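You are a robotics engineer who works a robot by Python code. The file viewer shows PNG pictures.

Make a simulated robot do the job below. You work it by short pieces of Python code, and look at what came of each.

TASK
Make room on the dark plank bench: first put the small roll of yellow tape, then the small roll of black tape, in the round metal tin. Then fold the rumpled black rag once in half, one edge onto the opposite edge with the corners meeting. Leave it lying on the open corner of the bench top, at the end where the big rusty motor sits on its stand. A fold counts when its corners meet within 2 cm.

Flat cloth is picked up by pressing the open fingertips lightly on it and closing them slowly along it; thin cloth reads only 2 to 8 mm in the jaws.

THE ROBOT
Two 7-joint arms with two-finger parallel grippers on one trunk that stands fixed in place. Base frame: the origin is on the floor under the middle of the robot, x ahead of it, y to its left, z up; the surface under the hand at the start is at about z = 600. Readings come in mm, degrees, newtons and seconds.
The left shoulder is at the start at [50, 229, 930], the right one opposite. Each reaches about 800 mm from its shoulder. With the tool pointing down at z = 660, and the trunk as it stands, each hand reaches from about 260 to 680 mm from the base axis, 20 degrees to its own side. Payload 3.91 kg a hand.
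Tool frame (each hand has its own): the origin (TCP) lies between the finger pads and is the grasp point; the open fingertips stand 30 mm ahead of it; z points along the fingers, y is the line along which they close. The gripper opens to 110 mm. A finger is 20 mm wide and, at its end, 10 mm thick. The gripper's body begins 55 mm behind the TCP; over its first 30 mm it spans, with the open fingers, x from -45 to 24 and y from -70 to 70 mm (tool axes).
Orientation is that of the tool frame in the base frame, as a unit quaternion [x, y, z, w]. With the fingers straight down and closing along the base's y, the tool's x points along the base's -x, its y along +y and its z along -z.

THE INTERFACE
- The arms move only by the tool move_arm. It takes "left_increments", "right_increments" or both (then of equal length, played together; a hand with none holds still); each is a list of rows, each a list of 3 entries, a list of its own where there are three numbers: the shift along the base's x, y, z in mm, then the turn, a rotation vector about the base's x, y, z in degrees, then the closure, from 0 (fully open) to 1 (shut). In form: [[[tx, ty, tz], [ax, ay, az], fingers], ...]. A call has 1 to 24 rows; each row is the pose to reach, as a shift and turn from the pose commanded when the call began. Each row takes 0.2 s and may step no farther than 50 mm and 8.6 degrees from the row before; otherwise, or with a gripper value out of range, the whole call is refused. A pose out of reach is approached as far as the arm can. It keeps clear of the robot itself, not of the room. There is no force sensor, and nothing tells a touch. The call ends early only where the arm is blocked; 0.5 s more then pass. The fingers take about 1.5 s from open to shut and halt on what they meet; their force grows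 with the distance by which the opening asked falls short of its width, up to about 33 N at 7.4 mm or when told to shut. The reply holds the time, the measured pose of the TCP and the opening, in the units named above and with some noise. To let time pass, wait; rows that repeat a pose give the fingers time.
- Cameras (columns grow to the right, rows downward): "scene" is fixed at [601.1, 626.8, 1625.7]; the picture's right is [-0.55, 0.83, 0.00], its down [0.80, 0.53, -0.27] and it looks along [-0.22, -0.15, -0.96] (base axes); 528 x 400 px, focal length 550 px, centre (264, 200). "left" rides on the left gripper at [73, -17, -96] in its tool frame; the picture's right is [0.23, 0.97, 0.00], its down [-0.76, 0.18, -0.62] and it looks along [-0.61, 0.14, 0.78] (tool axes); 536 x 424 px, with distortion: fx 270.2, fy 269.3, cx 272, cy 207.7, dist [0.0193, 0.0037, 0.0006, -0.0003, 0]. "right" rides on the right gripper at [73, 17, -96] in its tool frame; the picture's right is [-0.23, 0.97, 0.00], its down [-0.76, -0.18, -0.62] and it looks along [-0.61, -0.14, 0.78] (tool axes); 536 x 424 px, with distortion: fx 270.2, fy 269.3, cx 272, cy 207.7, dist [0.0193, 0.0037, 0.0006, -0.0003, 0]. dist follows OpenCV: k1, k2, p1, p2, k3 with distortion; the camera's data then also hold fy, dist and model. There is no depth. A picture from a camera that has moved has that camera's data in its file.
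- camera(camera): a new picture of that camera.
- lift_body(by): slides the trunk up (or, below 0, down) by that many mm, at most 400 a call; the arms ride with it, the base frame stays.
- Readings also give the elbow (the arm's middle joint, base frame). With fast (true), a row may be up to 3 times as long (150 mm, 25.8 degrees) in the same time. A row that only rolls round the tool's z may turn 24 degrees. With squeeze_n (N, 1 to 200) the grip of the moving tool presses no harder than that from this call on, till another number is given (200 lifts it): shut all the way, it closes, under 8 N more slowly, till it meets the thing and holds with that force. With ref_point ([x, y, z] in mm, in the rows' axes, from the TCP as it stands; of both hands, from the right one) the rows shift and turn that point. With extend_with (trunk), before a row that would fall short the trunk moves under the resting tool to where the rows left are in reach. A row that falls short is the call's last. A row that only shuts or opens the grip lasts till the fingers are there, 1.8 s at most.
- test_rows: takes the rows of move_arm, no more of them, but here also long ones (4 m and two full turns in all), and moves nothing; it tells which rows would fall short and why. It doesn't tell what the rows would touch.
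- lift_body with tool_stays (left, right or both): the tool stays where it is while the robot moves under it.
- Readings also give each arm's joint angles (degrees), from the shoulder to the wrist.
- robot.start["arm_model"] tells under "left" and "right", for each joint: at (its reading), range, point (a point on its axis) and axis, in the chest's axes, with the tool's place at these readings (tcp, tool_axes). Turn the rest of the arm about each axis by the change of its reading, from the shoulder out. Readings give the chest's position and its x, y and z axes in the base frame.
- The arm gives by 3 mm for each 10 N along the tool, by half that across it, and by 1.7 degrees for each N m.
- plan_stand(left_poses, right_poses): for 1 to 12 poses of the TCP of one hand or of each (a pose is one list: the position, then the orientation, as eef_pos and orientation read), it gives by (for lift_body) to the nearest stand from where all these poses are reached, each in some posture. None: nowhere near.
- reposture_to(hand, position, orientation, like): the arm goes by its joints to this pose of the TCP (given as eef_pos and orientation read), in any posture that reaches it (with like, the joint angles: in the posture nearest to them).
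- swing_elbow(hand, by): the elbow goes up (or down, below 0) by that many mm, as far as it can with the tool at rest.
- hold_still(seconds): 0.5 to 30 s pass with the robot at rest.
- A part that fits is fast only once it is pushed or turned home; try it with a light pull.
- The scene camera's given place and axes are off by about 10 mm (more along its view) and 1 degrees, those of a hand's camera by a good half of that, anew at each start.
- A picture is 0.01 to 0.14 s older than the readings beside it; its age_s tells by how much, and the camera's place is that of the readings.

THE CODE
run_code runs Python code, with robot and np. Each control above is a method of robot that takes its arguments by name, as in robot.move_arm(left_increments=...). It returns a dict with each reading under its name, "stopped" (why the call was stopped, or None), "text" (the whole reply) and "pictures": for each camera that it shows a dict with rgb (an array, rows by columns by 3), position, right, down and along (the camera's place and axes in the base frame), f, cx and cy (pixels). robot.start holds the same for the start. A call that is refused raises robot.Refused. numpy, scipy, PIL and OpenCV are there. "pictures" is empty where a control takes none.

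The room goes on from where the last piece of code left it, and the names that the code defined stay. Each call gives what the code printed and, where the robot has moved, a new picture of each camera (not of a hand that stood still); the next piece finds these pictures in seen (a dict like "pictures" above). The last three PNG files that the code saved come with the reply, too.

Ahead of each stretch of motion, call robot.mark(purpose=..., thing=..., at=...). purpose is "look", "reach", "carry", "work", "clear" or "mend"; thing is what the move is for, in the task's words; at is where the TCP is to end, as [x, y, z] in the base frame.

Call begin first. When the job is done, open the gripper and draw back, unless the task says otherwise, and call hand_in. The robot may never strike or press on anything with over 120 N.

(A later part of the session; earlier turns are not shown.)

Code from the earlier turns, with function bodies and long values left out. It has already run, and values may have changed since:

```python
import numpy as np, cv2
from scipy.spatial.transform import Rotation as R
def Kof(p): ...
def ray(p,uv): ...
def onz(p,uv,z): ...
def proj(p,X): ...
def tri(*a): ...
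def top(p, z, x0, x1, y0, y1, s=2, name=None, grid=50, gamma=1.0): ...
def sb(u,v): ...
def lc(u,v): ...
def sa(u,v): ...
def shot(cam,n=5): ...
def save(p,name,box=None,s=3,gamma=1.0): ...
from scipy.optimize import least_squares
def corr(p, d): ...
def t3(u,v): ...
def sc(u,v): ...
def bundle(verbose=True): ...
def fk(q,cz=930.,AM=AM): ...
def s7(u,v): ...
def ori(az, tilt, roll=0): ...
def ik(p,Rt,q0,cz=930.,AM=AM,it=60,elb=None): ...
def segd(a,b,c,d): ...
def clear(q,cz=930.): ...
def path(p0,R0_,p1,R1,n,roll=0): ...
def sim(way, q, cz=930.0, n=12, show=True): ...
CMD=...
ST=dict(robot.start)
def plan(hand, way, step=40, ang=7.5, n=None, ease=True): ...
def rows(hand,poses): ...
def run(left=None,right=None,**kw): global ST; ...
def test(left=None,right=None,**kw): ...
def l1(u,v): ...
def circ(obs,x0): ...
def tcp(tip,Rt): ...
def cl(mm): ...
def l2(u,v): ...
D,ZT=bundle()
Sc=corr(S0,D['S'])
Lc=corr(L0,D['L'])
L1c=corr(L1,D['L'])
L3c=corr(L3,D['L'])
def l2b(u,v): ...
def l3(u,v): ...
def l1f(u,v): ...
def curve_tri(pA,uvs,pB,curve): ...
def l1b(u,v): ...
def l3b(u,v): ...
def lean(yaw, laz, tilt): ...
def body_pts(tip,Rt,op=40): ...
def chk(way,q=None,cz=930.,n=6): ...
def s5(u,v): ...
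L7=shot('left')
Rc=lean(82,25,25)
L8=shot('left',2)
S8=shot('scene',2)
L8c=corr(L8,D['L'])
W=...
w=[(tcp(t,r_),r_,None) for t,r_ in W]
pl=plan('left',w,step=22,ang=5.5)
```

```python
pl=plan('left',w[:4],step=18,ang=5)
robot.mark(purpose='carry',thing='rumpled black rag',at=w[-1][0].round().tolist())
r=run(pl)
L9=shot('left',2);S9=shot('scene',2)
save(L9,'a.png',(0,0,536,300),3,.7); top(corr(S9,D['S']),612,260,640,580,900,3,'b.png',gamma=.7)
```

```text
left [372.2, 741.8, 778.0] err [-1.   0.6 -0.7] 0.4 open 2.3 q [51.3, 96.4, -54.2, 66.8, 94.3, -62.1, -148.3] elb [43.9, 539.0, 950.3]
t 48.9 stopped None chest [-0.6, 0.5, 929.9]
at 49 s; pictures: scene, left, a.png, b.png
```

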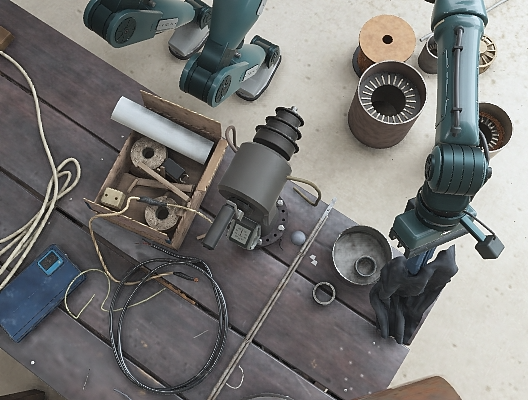

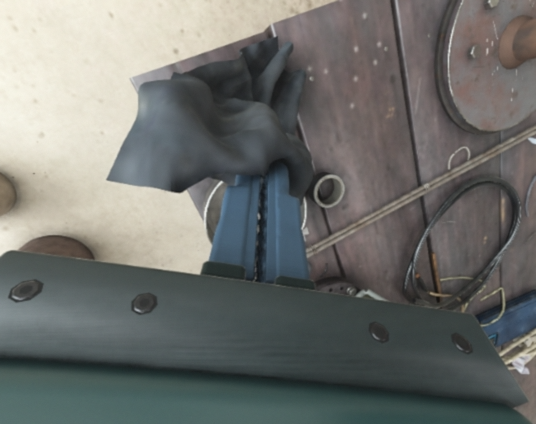

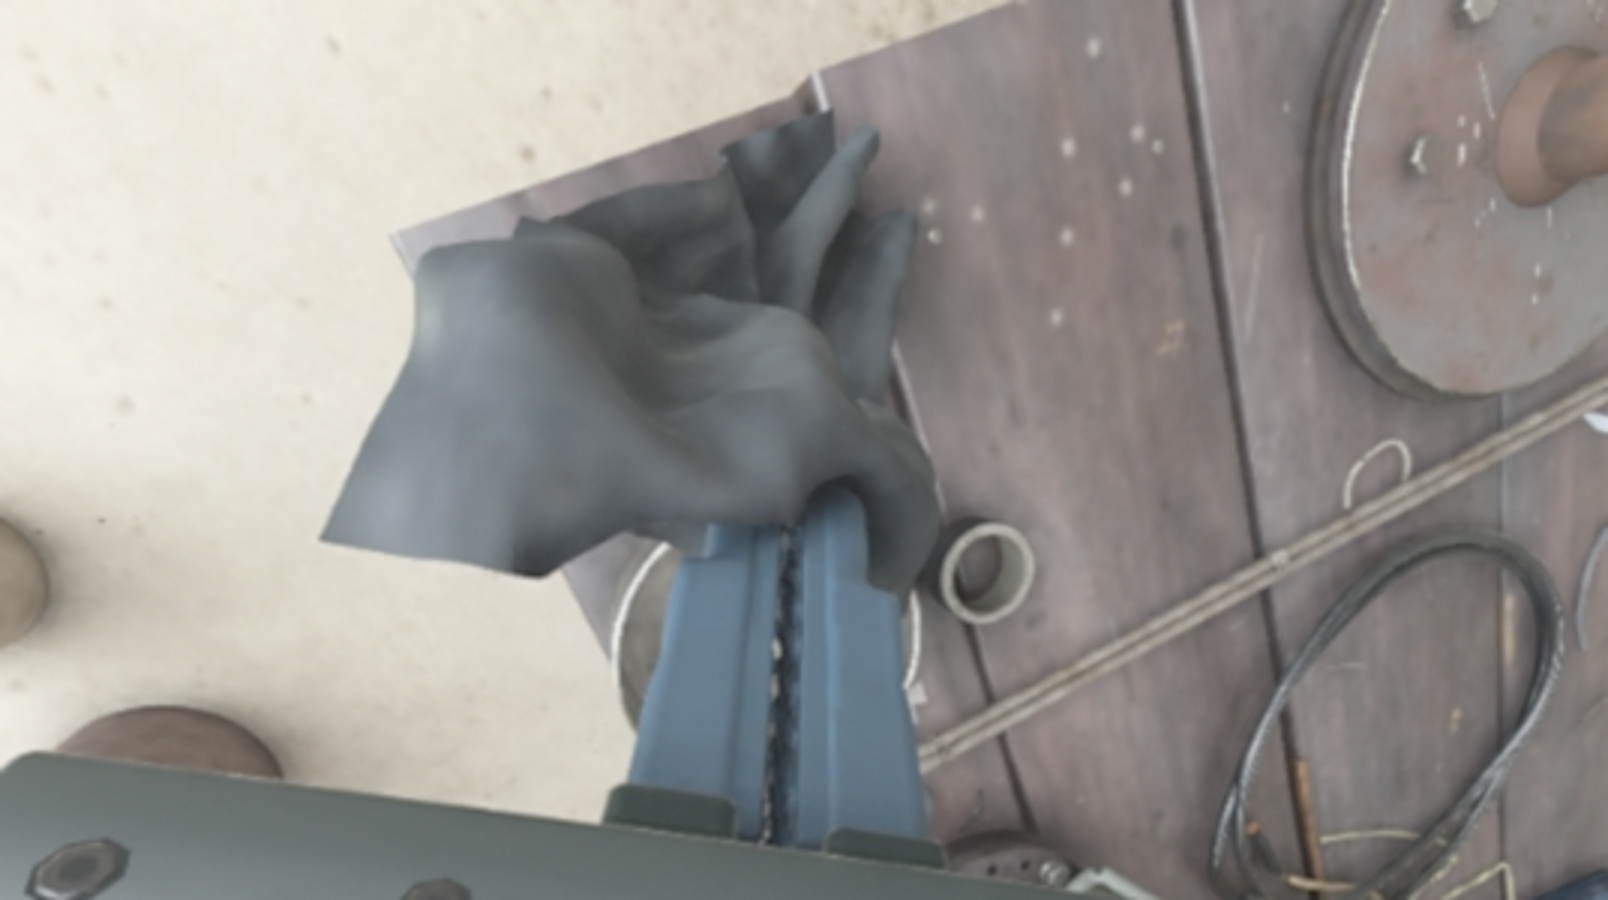

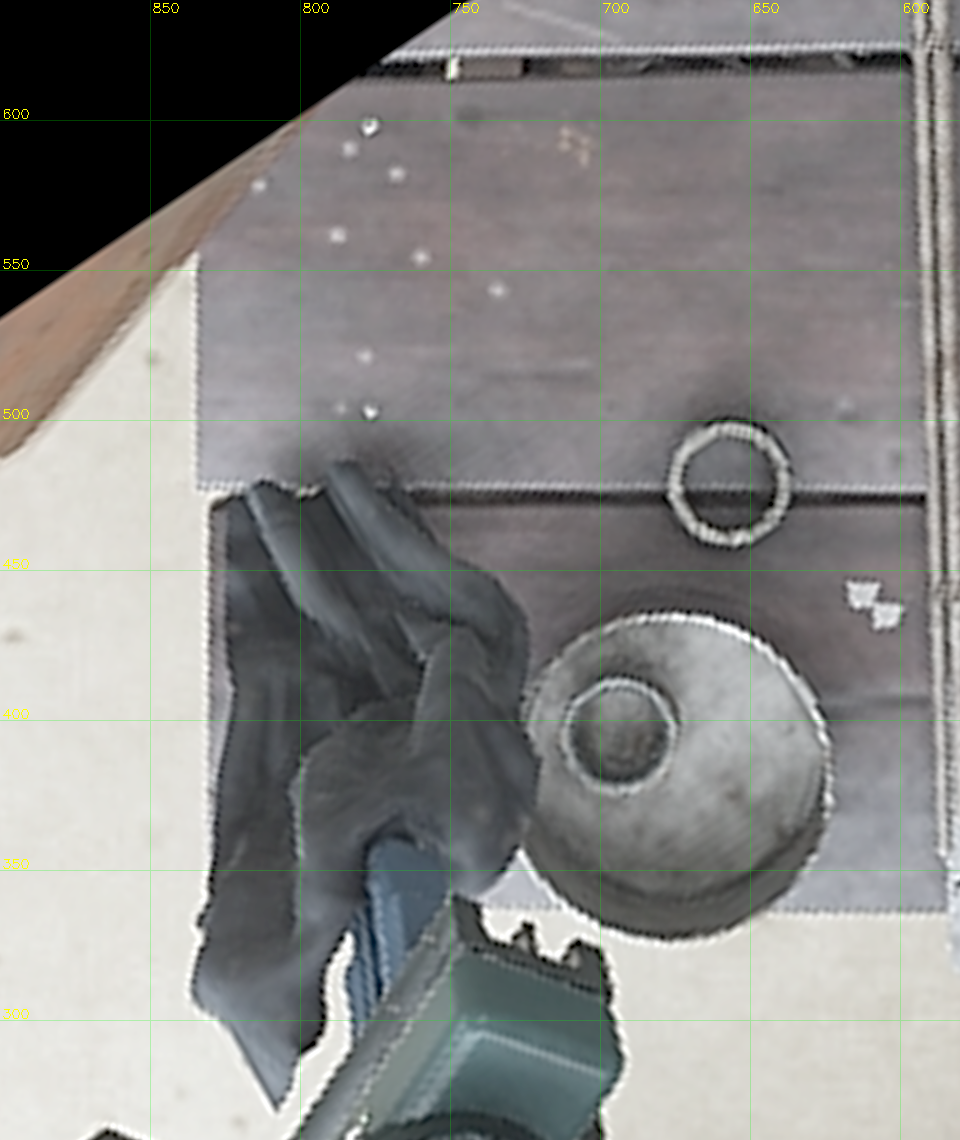

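```python
W=[((335,753,715),lean(64,40,22)),((310,758,662),lean(68,50,17)),((314,761,632),lean(70,55,15)),((338,762,617),lean(70,55,15))]
q=chk(W,n=3)
w=[(tcp(t,r_),r_,None) for t,r_ in W]
pl=plan('left',w,step=18,ang=5)
robot.mark(purpose='carry',thing='rumpled black rag',at=w[-1][0].round().tolist())
r=run(pl)
L10=shot('left',2);S10=shot('scene',2)
save(L10,'a.png',(0,0,536,300),3,.7); top(corr(S10,D['S']),612,260,640,580,900,3,'b.png',gamma=.7)
```

```text
[335 753 715] q [  48.  101.  -62.   71.   97.  -59. -144.] e 0.0 elb [ 24. 536. 966.] wr [272. 700. 919.] clr [288, 199, 179] body 120 lowz 776.0
[310 758 662] q [  45.   99.  -67.   67.   98.  -57. -142.] e 0.0 elb [ 36. 538. 956.] wr [269. 709. 872.] clr [278, 195, 185] body 122 lowz 729.0
[314 761 632] q [  44.   94.  -67.   62.   97.  -57. -141.] e 0.0 elb [ 55. 540. 936.] wr [281. 714. 845.] clr [260, 186, 181] body 125 lowz 702.0
[338 762 617] q [  45.   88.  -65.   56.   94.  -59. -141.] e 0.0 elb [ 78. 538. 914.] wr [305. 715. 830.] clr [238, 170, 171] body 125 lowz 687.0
left [335.3, 754.5, 646.7] err [ 1.8 -1.1  0.7] 0.2 open 2.3 q [44.8, 87.5, -64.3, 55.7, 93.3, -59.2, -141.1] elb [78.1, 537.1, 915.7]
t 51.7 stopped None chest [-0.5, 0.5, 929.9]
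at 52 s; pictures: scene, left, a.png, b.png
```

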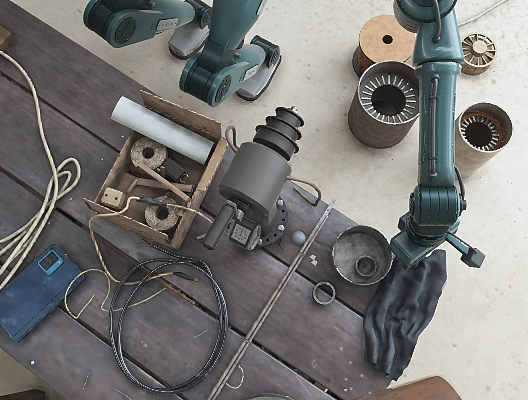

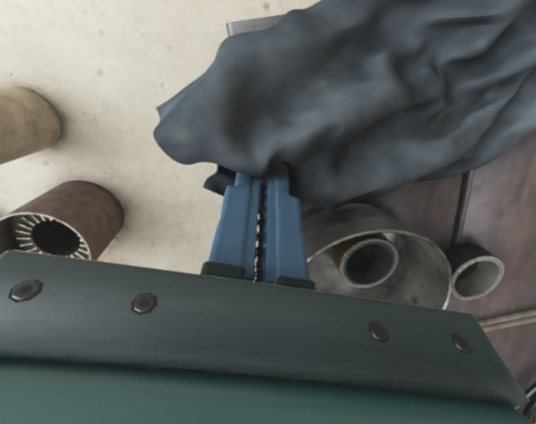

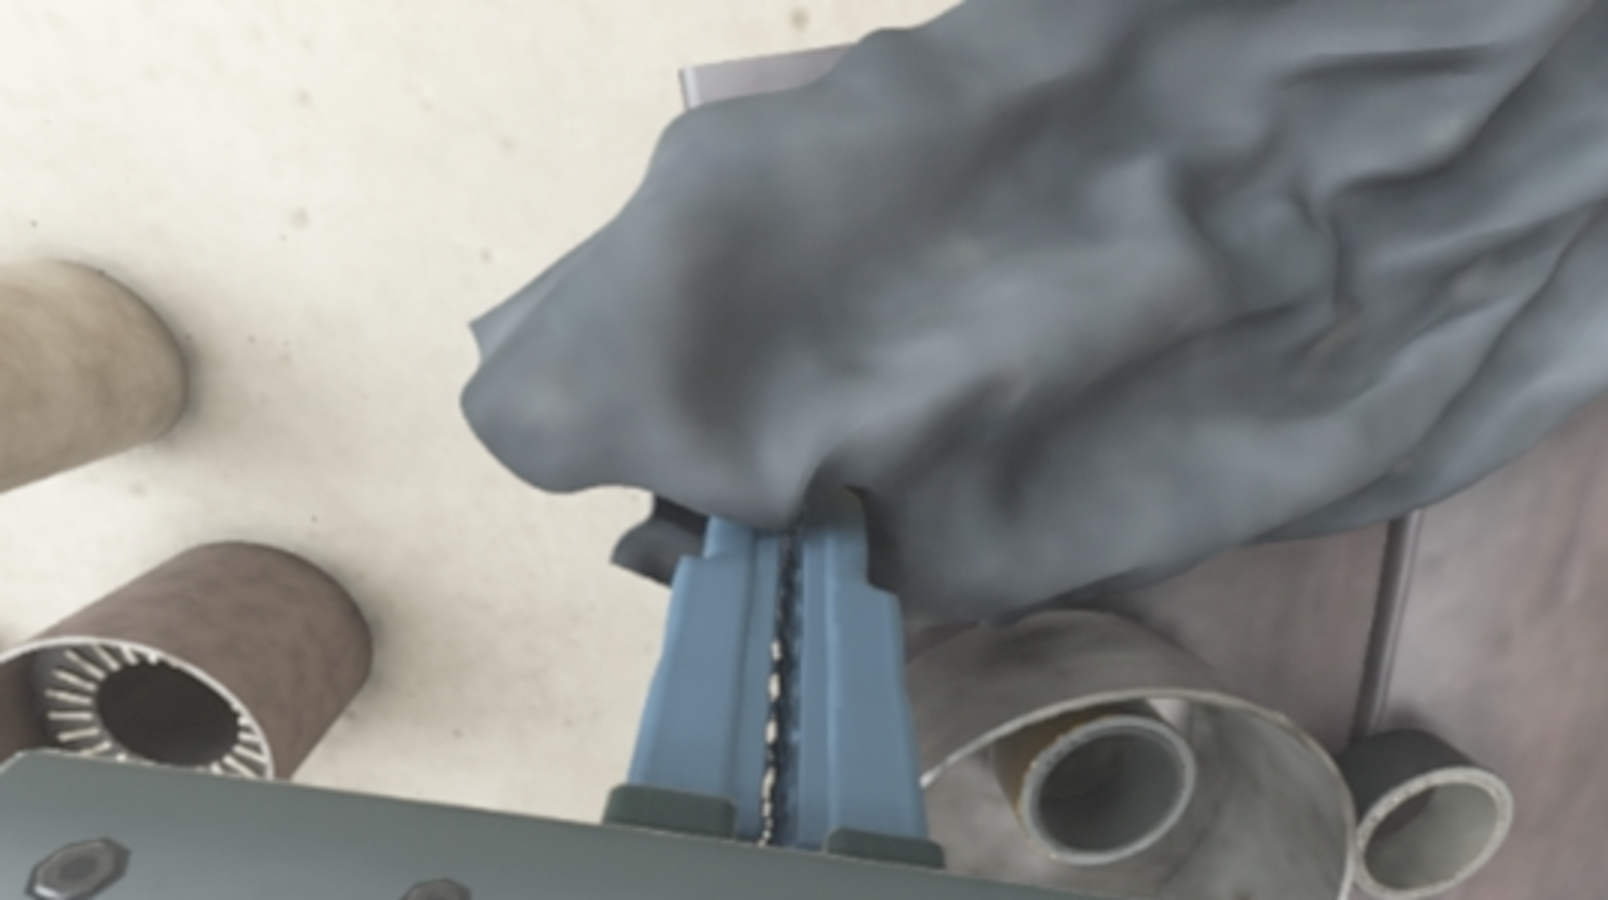

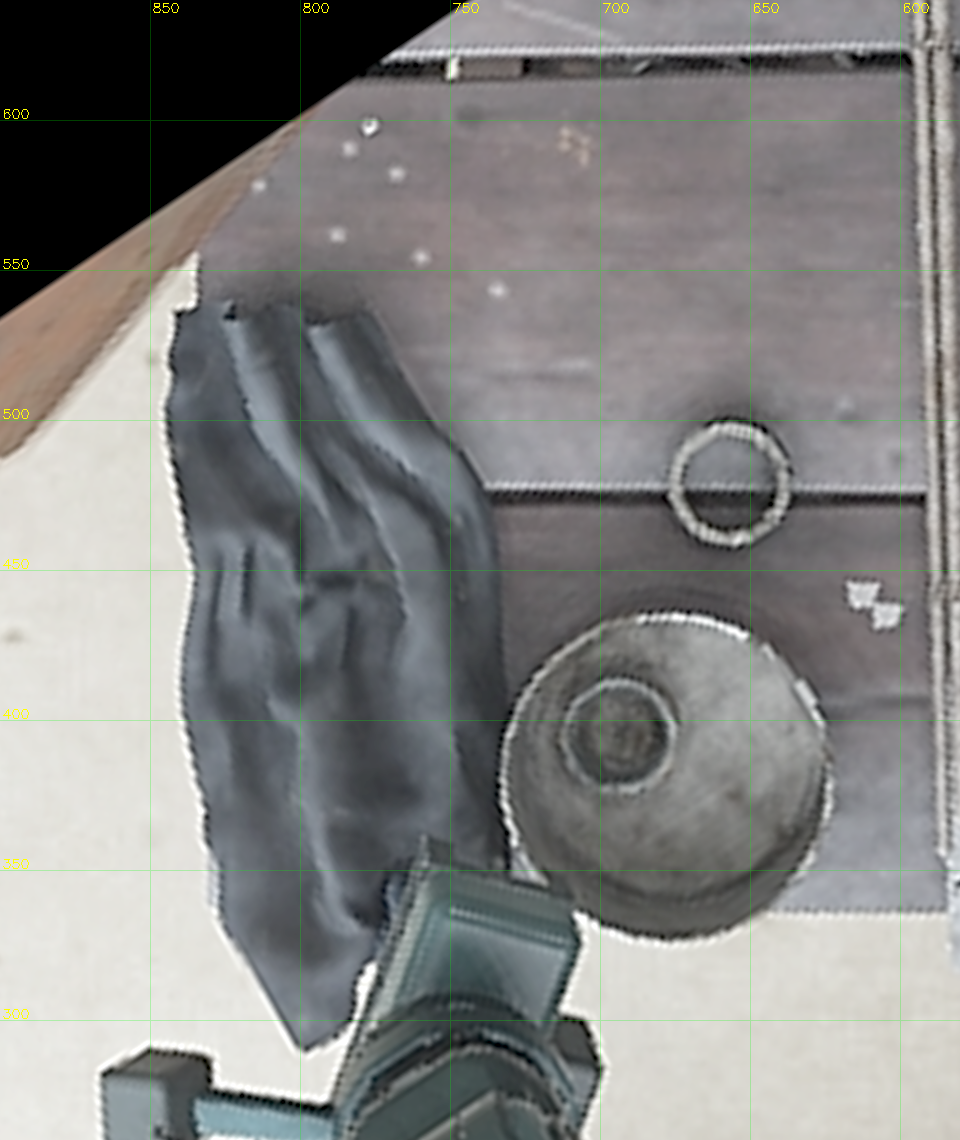

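```python
L7c=corr(L7,D['L']);L9c=corr(L9,D['L']);L10c=corr(L10,D['L'])
print('black',tri((Sc,s5(421,466)),(L9c,t3(987,572)),(L10c,t3(1433,832))))
print('black circ',circ([(L9c,t3(*a)) for a in [(940,580),(1034,565),(992,521),(980,623)]]+[(L10c,t3(*a)) for a in [(1356,850),(1510,810),(1460,768),(1410,897)]],[480,656,623,21]))
print('yellow',tri((L3c,l3(349,473)),(L10c,t3(1107,790)),(Sc,(330+284/8-.5,220+371/8-.5))))
print('tin',circ([(L3c,l3(*a)) for a in [(76,550),(594,540),(340,285),(335,818)]]+[(L10c,t3(*a)) for a in [(925,780),(1030,715),(1170,692),(1290,728),(1352,830)]],[387,675,643,53]))
Rk=lean(170,-10,15)
q=chk([((338,760,670),lean(72,55,15)),((420,700,700),lean(125,10,15)),((468,659,660),Rk),((480,656.5,610),Rk),((470,658,670),Rk),((380,655,675),lean(200,20,10)),((378,656,617),lean(238,58,7))])
```

```text
black (array([479.7, 656.3, 621.4]), [0.3, 1.4, 1.1])
black circ (array([480.4, 654.7, 620.4,  20. ]), array([ 1.2,  0.3, -0.1,  1.6, -1.9, -0.4,  0.3, -1.1]))
yellow (array([398.3, 691.9, 625.8]), [0.2, 0.5, 0.5])
tin (array([389. , 674.2, 642.3,  52.8]), array([-0.1,  0.5,  0.4, -0.2,  0.1,  0.3, -0.4, -0.5, -0.1]))
[338 760 670] q [  49.   91.  -60.   59.   90.  -67. -138.] e 0.0 elb [ 65. 539. 930.] wr [305. 713. 883.] clr [251, 182, 177] body 127 lowz 740.0
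[420 700 700] q [ 57.  82. -53.  56.  88. -77. -83.] e 0.0 elb [107. 533. 908.] wr [364. 690. 913.] clr [210, 142, 136] body 75 lowz 764.0
[468 659 660] q [ 59.  72. -53.  49.  88. -77. -37.] e 0.0 elb [152. 519. 882.] wr [412. 669. 873.] clr [161, 92, 118] body 50 lowz 736.0
[480. 656. 610.] q [ 56.  66. -54.  41.  88. -72. -41.] e 0.0 elb [173. 506. 862.] wr [424. 666. 823.] clr [137, 70, 118] body 59 lowz 686.0
[470 658 670] q [ 60.  72. -53.  49.  87. -78. -37.] e 0.0 elb [153. 519. 885.] wr [414. 668. 883.] clr [161, 93, 119] body 50 lowz 746.0
[380 655 675] q [ 49.  91. -57.  75.  92. -72.   4.] e 0.0 elb [ 64. 539. 932.] wr [344. 642. 892.] clr [252, 107, 85] body 16 lowz 755.0
[378 656 617] q [ 46.  85. -60.  71.  86. -71.  44.] e 0.0 elb [ 88. 536. 907.] wr [364. 633. 835.] clr [227, 80, 76] body 4 lowz 698.0
at 52 s; pictures: none, as the robot has not moved
```

```python
p0,r0,_=CMD['left']
robot.mark(purpose='clear',thing='rumpled black rag',at=(p0+[0,0,55]).round().tolist())
CMD['left'][2]=cl(26)
pl=[(p0,r0,cl(26))]+plan('left',[(p0+[0,-2,25],r0,cl(32)),(p0+[5,-4,60],lean(76,50,15),cl(40))],step=25)
r=run(pl)
robot.mark(purpose='reach',thing='small roll of black tape',at=tcp([472,657,655],Rk).round().tolist())
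Rm_=lean(125,10,15)
pl=plan('left',[(tcp([415,700,700],Rm_),Rm_,cl(55)),(tcp([472,657,655],Rk),Rk,cl(62))],ang=8)
r=run(pl)
L11=shot('left',3);S11=shot('scene',3)
save(L11,'a.png',(0,0,536,300),3,.7); top(corr(S11,D['S']),612,260,640,580,900,3,'b.png',gamma=.7)
```

```text
left [337.9, 750.3, 705.6] err [-0.6 -1.3 -0.4] 0.3 open 39.7 q [48.9, 91.3, -58.8, 59.8, 90.7, -67.8, -134.5] elb [64.5, 541.7, 929.8]
t 54.1 stopped None chest [-0.5, 0.5, 929.9]
left [464.1, 657.0, 682.0] err [-0.3 -1.3 -2. ] 0.3 open 61.9 q [59.5, 71.4, -55.5, 48.2, 88.3, -75.6, -37.1] elb [151.5, 517.5, 879.9]
t 57.5 stopped None chest [-0.5, 0.5, 930.1]
at 58 s; pictures: scene, left, a.png, b.png
```

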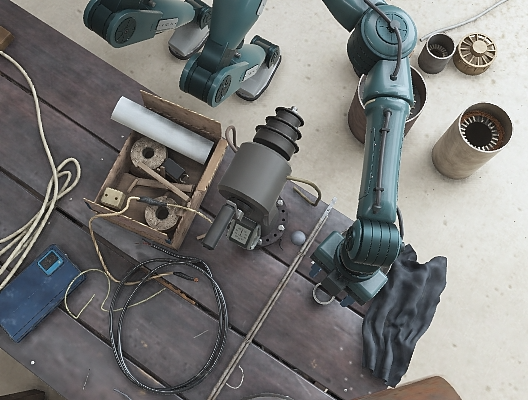

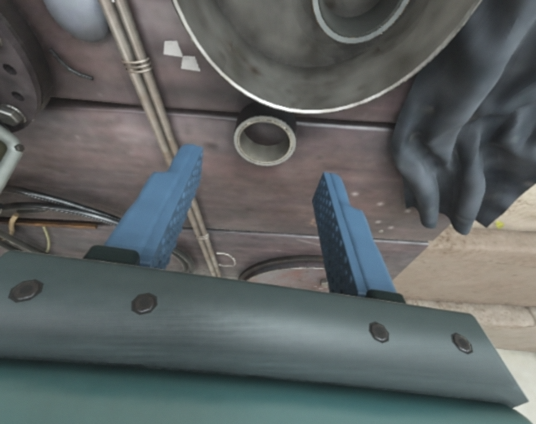

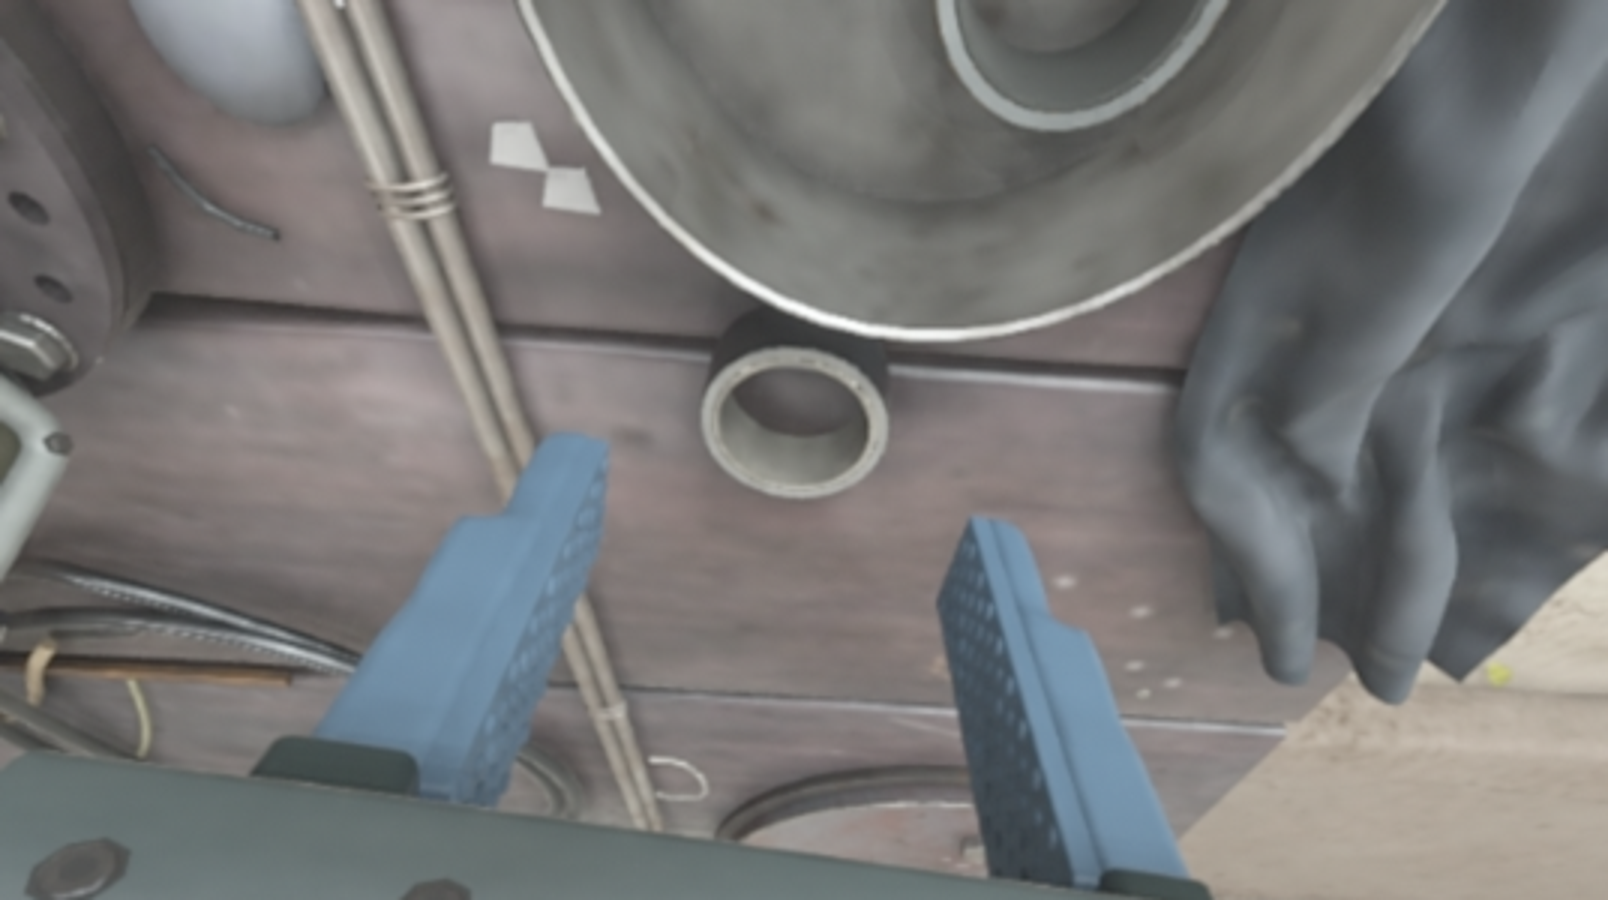

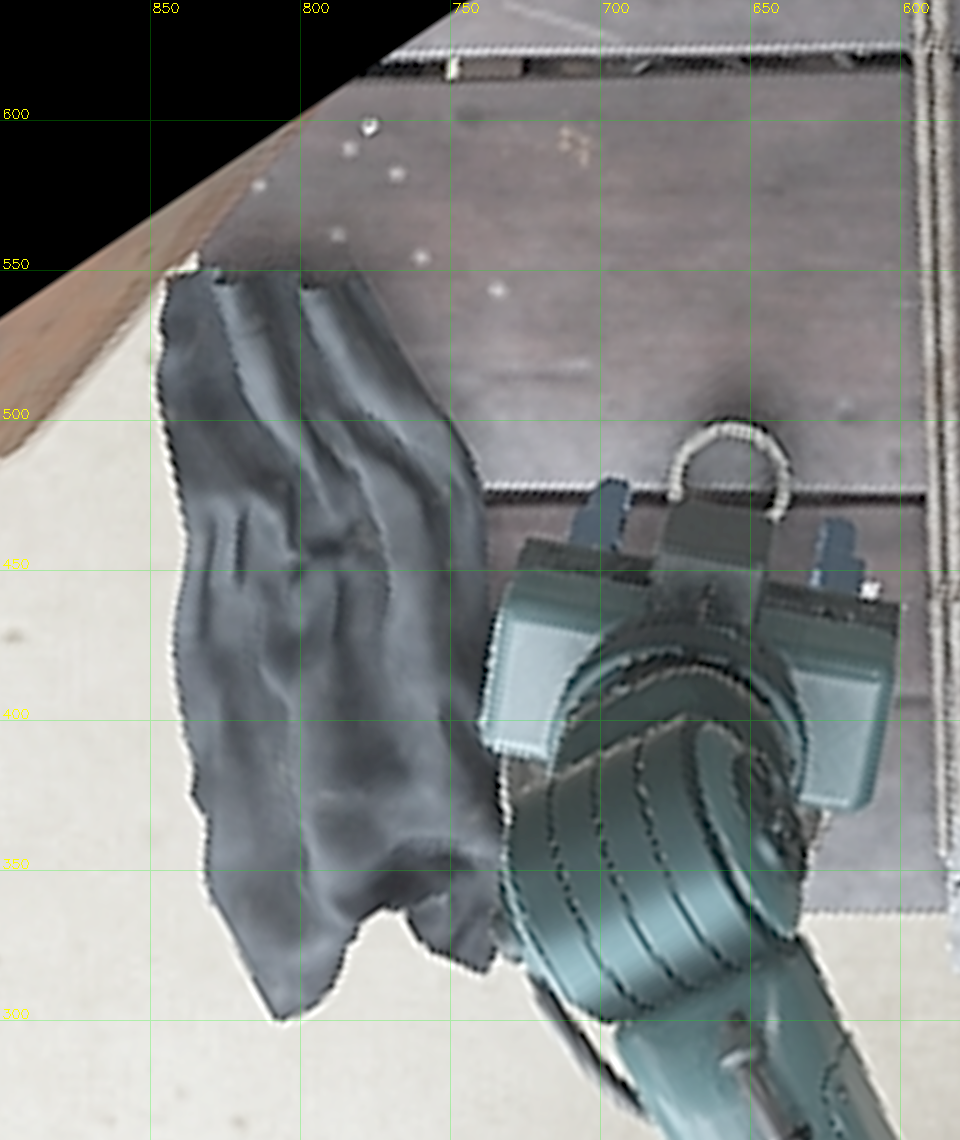

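```python
L11c=corr(L11,D['L'])
print(circ([(L11c,t3(*a)) for a in [(701,420),(889,425),(795,345),(797,499)]]+[(L10c,t3(*a)) for a in [(1356,850),(1510,810),(1460,768),(1410,897)]],[480,656,623,21]))
print(onz(L11c,t3(795,420),621.5), 'flakes',onz(L11c,t3(517,146),604),onz(L11c,t3(569,190),604))
gk=tcp([484,655.3,609.5],Rk)
robot.mark(purpose='reach',thing='small roll of black tape',at=gk.round().tolist())
pl=plan('left',[(gk,Rk,cl(60))],step=18)+[(gk,Rk,1.0)]
r=run(pl,squeeze_n=15)
```

```text
(array([477.3, 658.8, 623.6,  19.3]), array([ 0.5,  0.2,  1.3,  0.4, -1.5, -0.6, -0. , -0.4]))
[476.13388027 658.48952698 621.5       ] flakes [433.6587038  606.27348576 604.        ] [440.67233784 614.12148813 604.        ]
left [475.6, 656.3, 639.4] err [-0.8 -0.3  0.9] 0.2 open 40.1 q [57.1, 65.9, -55.3, 40.5, 88.1, -71.3, -40.8] elb [173.7, 504.8, 864.4]
t 60.1 stopped None chest [-0.5, 0.5, 930.1]
at 60 s; pictures: scene, left
```

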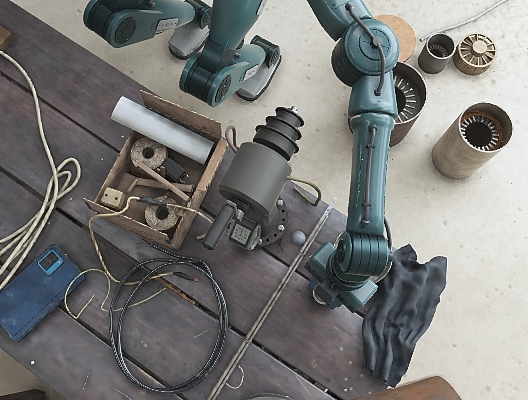

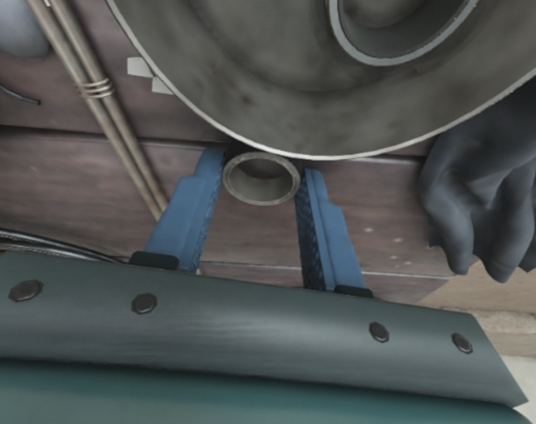

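```python
L12=shot('left',2);L12c=corr(L12,D['L'])
c=onz(L12c,(261.5,178),621.5); print('roll top',c)
Rm=R.from_quat(ST['left_orientation']);pm=np.array(ST['left_eef_pos'])
cb=Rm.inv().apply(c-[0,0,17.5]-pm); print('roll bottom centre in tool',cb)
Rt_=lean(198,18,6)
tgt=np.array([389-22.5,674.7-7.5,612.0])
pt=tgt-Rt_.apply(cb); print(pt)
chk([(pt+Rt_.apply([0,0,30]),Rt_)])
Rm_=lean(180,0,12)
pl=plan('left',[(gk+[-4,2,45],Rk,None),((gk+pt)/2+[0,0,58],Rm_,None),(pt+[0,0,48],Rt_,None)],step=26)
robot.mark(purpose='carry',thing='small roll of black tape',at=pt.round().tolist())
r=run(pl)
L13=shot('left',2);L13c=corr(L13,D['L'])
save(L13,'a.png',(60,0,500,300),3,.7)
```

```text
roll top [476.11446015 657.5364028  621.5       ]
roll bottom centre in tool [ 8.87019995  1.1973888  34.27592703]
[371.85240655 667.68009321 647.01534829]
[375. 669. 617.] q [ 45.  85. -58.  65.  93. -70.  -4.] e 0.0 elb [ 89. 536. 906.] wr [353. 662. 836.] clr [227, 108, 100] body 32 lowz 699.0
left [374.0, 667.0, 693.8] err [ 2.1 -0.7 -1.2] 0.3 open 40.1 q [49.5, 87.2, -56.2, 67.2, 91.4, -77.1, -2.6] elb [80.7, 534.2, 919.0]
t 62.1 stopped None chest [-0.5, 0.5, 930.1]
at 62 s; pictures: scene, left, a.png
```

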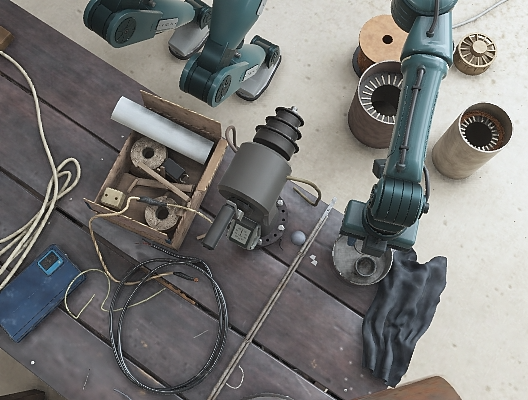

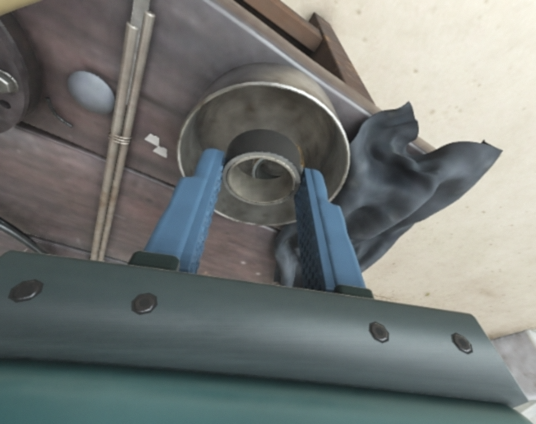

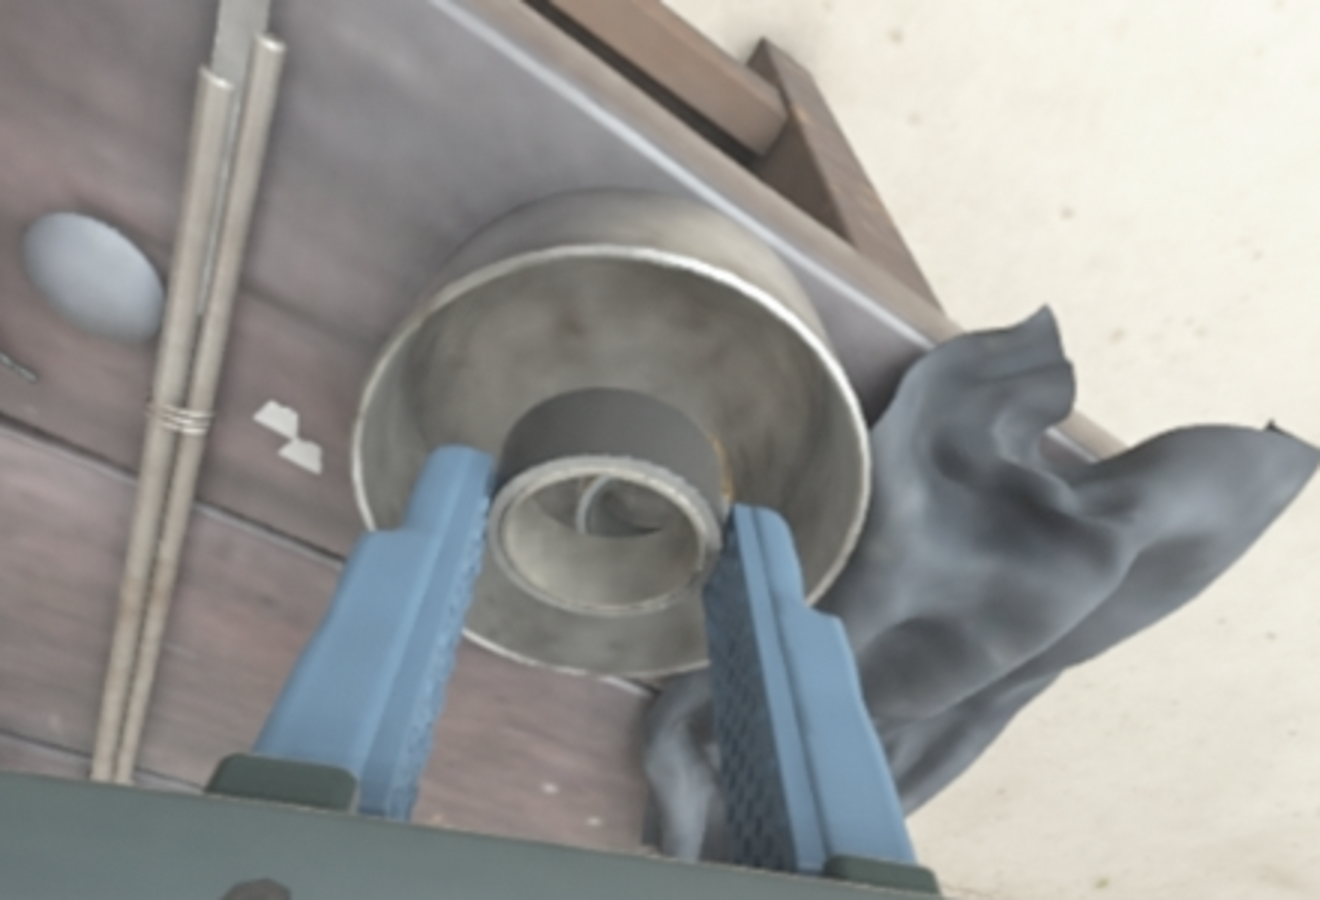

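```python
def a3(u,v): return (60+u/3-.5,v/3-.5)
obs=[(L13c,a3(*a)) for a in [(356,460),(420,320),(600,252),(770,305),(866,480),(815,597),(590,677),(470,636)]]
res=circ(obs+[(L11c,t3(*a)) for a in [(525,5),(640,195),(930,335),(1250,210),(1440,5)]],[387,675,643,53]); print(res)
X=np.array([onz(p,uv,642.5) for p,uv in obs]); s=least_squares(lambda x:np.linalg.norm(X[:,:2]-x[:2],axis=1)-x[2],[388,675,53]); print(s.x.round(1))
tc=s.x[:2]
tgt=np.array([tc[0]-23,tc[1]-7.5,612.0]); pt=tgt-Rt_.apply(cb); print(pt)
assert np.linalg.norm(tc-[388,675])<5
pl=plan('left',[(pt+[0,0,12],Rt_,None)],step=18)+[(pt+[0,0,4],Rt_,1.),(pt,Rt_,1.)]
r=run(pl)
```

```text
(array([386.4, 677.1, 645.3,  52.1]), array([ 0.2,  0. ,  0.4,  0.1, -0.1, -0.6,  0.7,  0. , -0.5, -0.2, -0.1,
       -0.2,  0.3]))
[388.4 677.9  53.3]
[370.73655734 670.8433361  647.01534829]
left [370.7, 671.5, 651.5] err [-0.   0.7  4.5] 0.5 open 40.2 q [45.2, 85.2, -58.5, 64.4, 93.3, -70.3, -4.1] elb [88.3, 537.7, 906.7]
t 63.8 stopped None chest [-0.6, -0.7, 930.3]
at 64 s; pictures: scene, left
```

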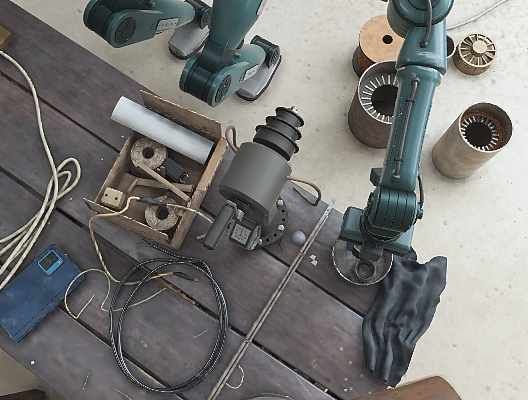

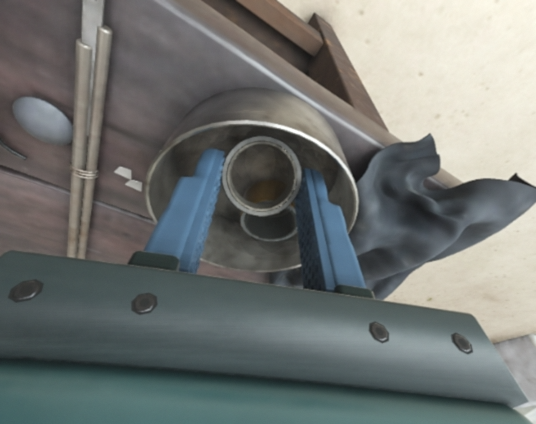

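```python
L14=shot('left',3);L14c=corr(L14,D['L']);S14=shot('scene',3)
save(L14,'a.png',(130,70,400,290),5,.7);save(S14,'b.png',(320,210,420,310),10,.7)
```

```text
at 64 s; pictures: a.png, b.png
```

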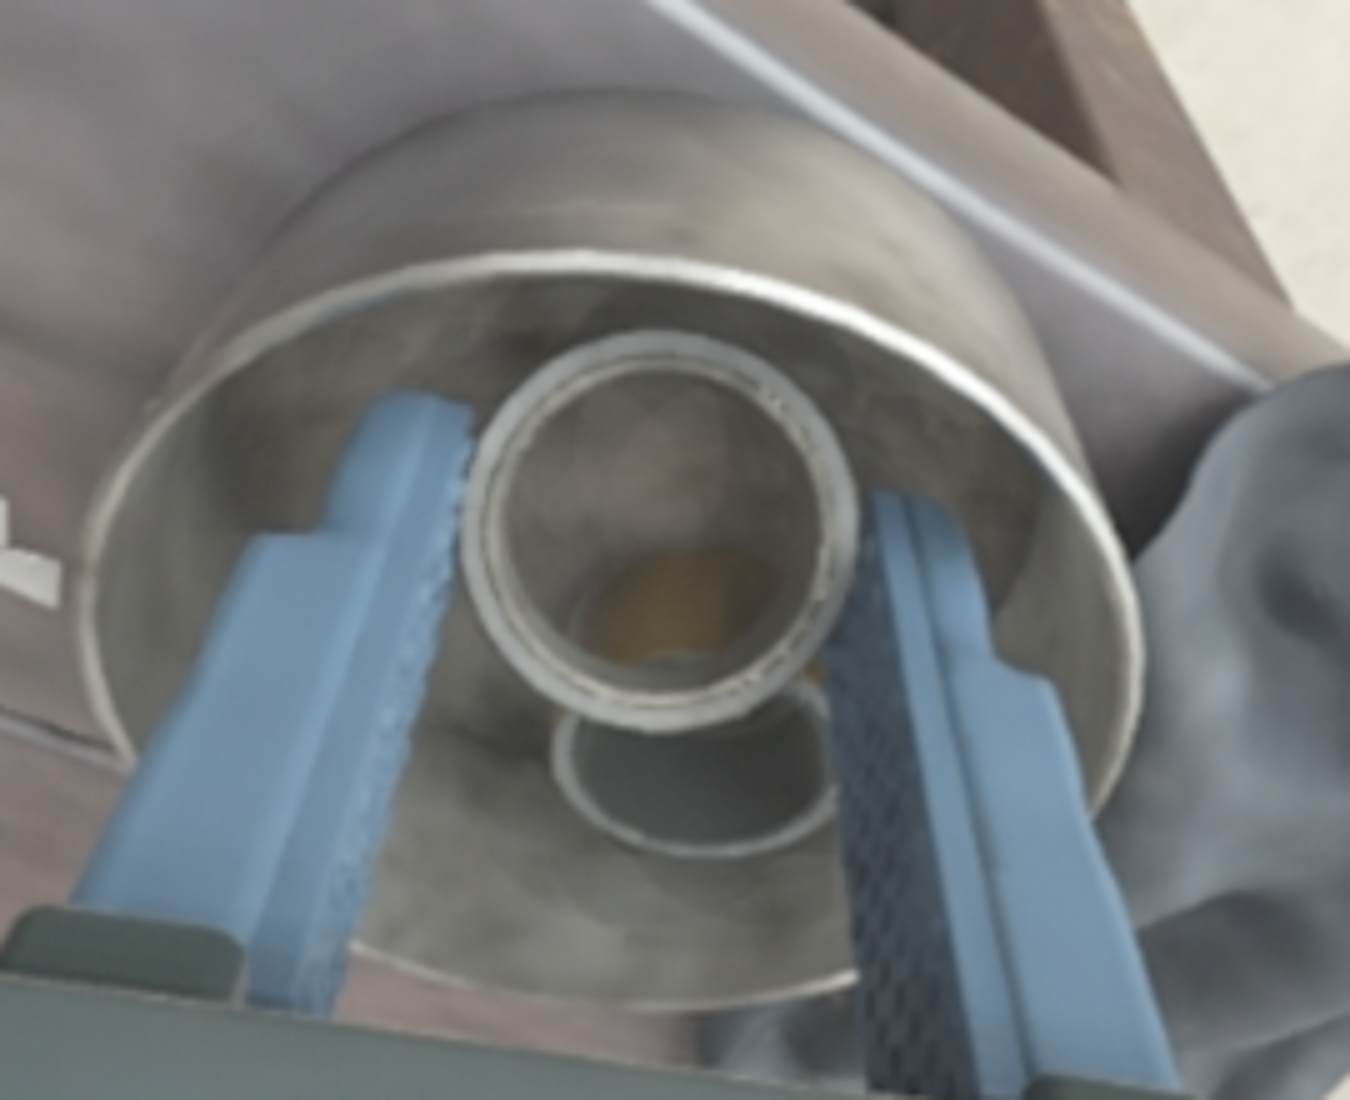

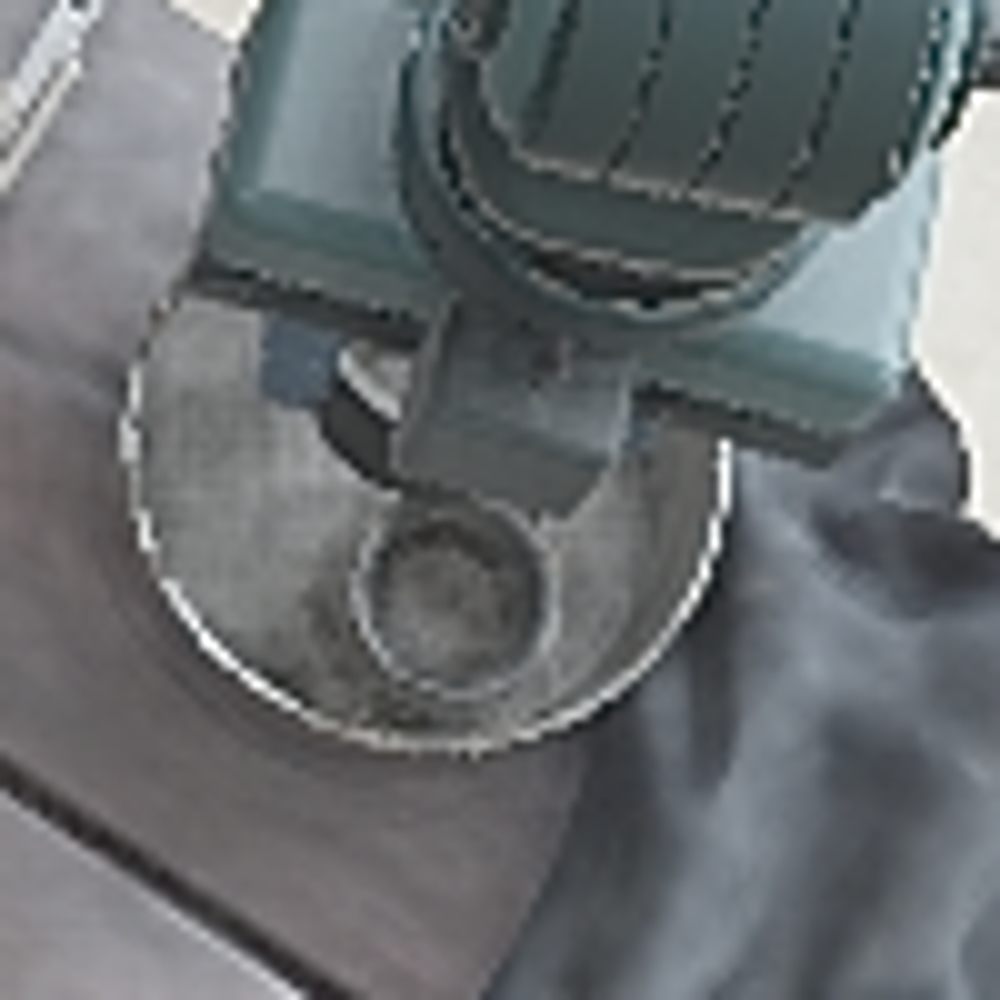

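```python
def a5(u,v): return (130+u/5-.5,70+v/5-.5)
def s10(u,v): return (320+u/10-.5,210+v/10-.5)
print('yellow',onz(Sc,s10(455,597),626),tri((Sc,s10(455,597)),(L14c,a5(700,752))))
ring=[a5(*a) for a in [(463,535),(860,525),(661,330),(661,732),(521,390),(800,388),(520,672),(800,668)]]
o,v=ray(L14c,a5(661,530)); angs=[np.arccos(ray(L14c,u)[1]@v) for u in ring]; d=20.3/np.tan(np.mean(angs))
ct=o+v*d; print('black top centre',ct,'axis about',-v)
X=np.array([onz(L14c,a5(*a),642.5) for a in [(85,600),(200,370),(580,262),(950,365),(1137,650),(1100,800),(700,1005),(360,945)]]); s=least_squares(lambda x:np.linalg.norm(X[:,:2]-x[:2],axis=1)-x[2],[388,675,53]); print('tin',s.x.round(1))
print('tip',np.array(ST['left_eef_pos'])+R.from_quat(ST['left_orientation']).apply([0,0,30]))
```

```text
yellow [403.6770112  695.38955418 626.        ] (array([402.9, 696.2, 623.6]), [0.7, 0.7])
black top centre [369.73955577 672.80884217 630.1530964 ] axis about [-0.55819632 -0.26816434  0.78517816]
tin [386.7 677.7  53.1]
tip [373.93595506 672.50379863 621.6919309 ]
at 64 s; pictures: none, as the robot has not moved
```

```python
Rn=lean(198,198,10)
tipn=np.array([373.9-9.7,672.0-2.6,620.0]); pn=tcp(tipn,Rn)
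chk([(tipn,Rn)])
robot.mark(purpose='mend',thing='small roll of black tape',at=pn.round().tolist())
Rh=lean(198,18,1)
pl=plan('left',[(tcp([369,670.5,622.5],Rh),Rh,None),(pn,Rn,None)],step=10,ang=5)
r=run(pl)
L15=shot('left',2);save(L15,'a.png',(130,70,400,290),5,.7)
```

```text
[364. 669. 620.] q [ 57.  72. -58.  44.  81. -93. -11.] e 0.0 elb [151. 518. 876.] wr [401. 681. 837.] clr [161, 97, 114] body 44 lowz 696.0
left [368.8, 671.0, 648.6] err [-0.4 -0.  -0.9] 0.3 open 40.2 q [59.3, 71.9, -62.8, 44.2, 83.4, -91.8, -11.4] elb [153.3, 516.0, 880.7]
t 65.2 stopped None chest [0.1, 0.0, 930.9]
at 65 s; pictures: scene, left, a.png
```

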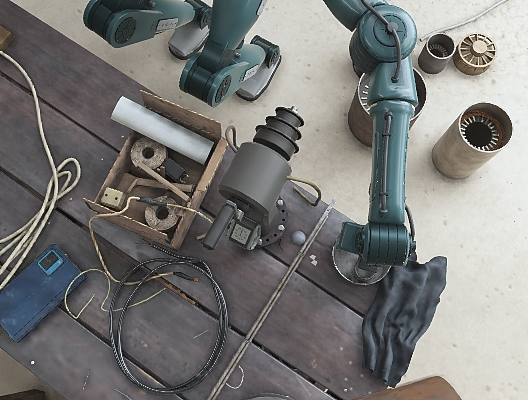

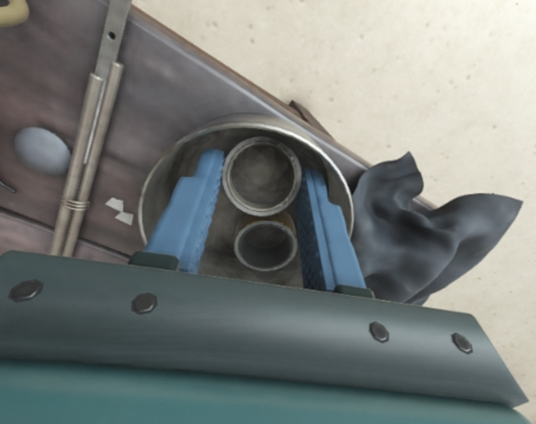

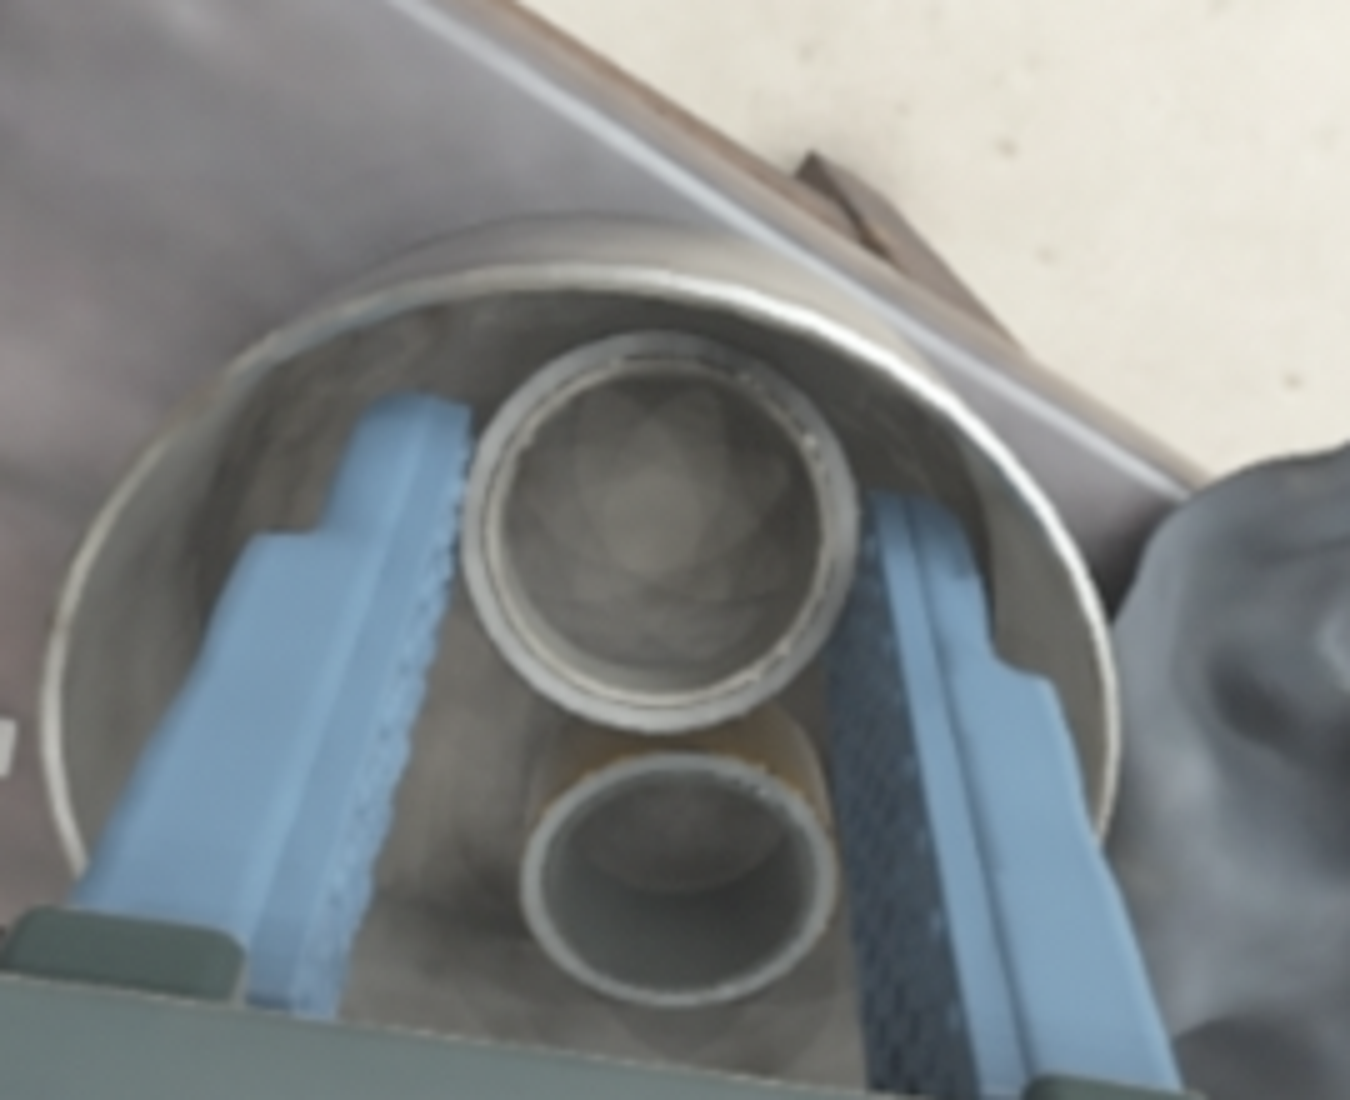

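```python
Ru=lean(172,20,6)
pu=tcp([368,690,705],Ru)
robot.mark(purpose='clear',thing='small roll of black tape',at=pu.round().tolist())
CMD['left'][2]=cl(45)
pl=[(pn,Rn,cl(45))]+plan('left',[(pn+[7,2,42],Rn,None),(pu,Ru,None)],step=25)
r=run(pl)
L16=shot('left',4);S16=shot('scene',6);L16c=corr(L16,D['L']);S16c=corr(S16,D['S'])
save(L16,'a.png',(170,0,536,300),4,.7); top(S16c,612,260,600,600,900,4,'b.png',gamma=.7)
```

```text
left [365.8, 689.3, 734.2] err [ 0.7  0.4 -0.6] 0.2 open 44.8 q [59.7, 87.2, -58.8, 62.9, 88.6, -84.3, -32.9] elb [85.7, 536.2, 925.1]
t 67.5 stopped None chest [0.0, -0.1, 930.9]
at 67 s; pictures: scene, left, a.png, b.png
```

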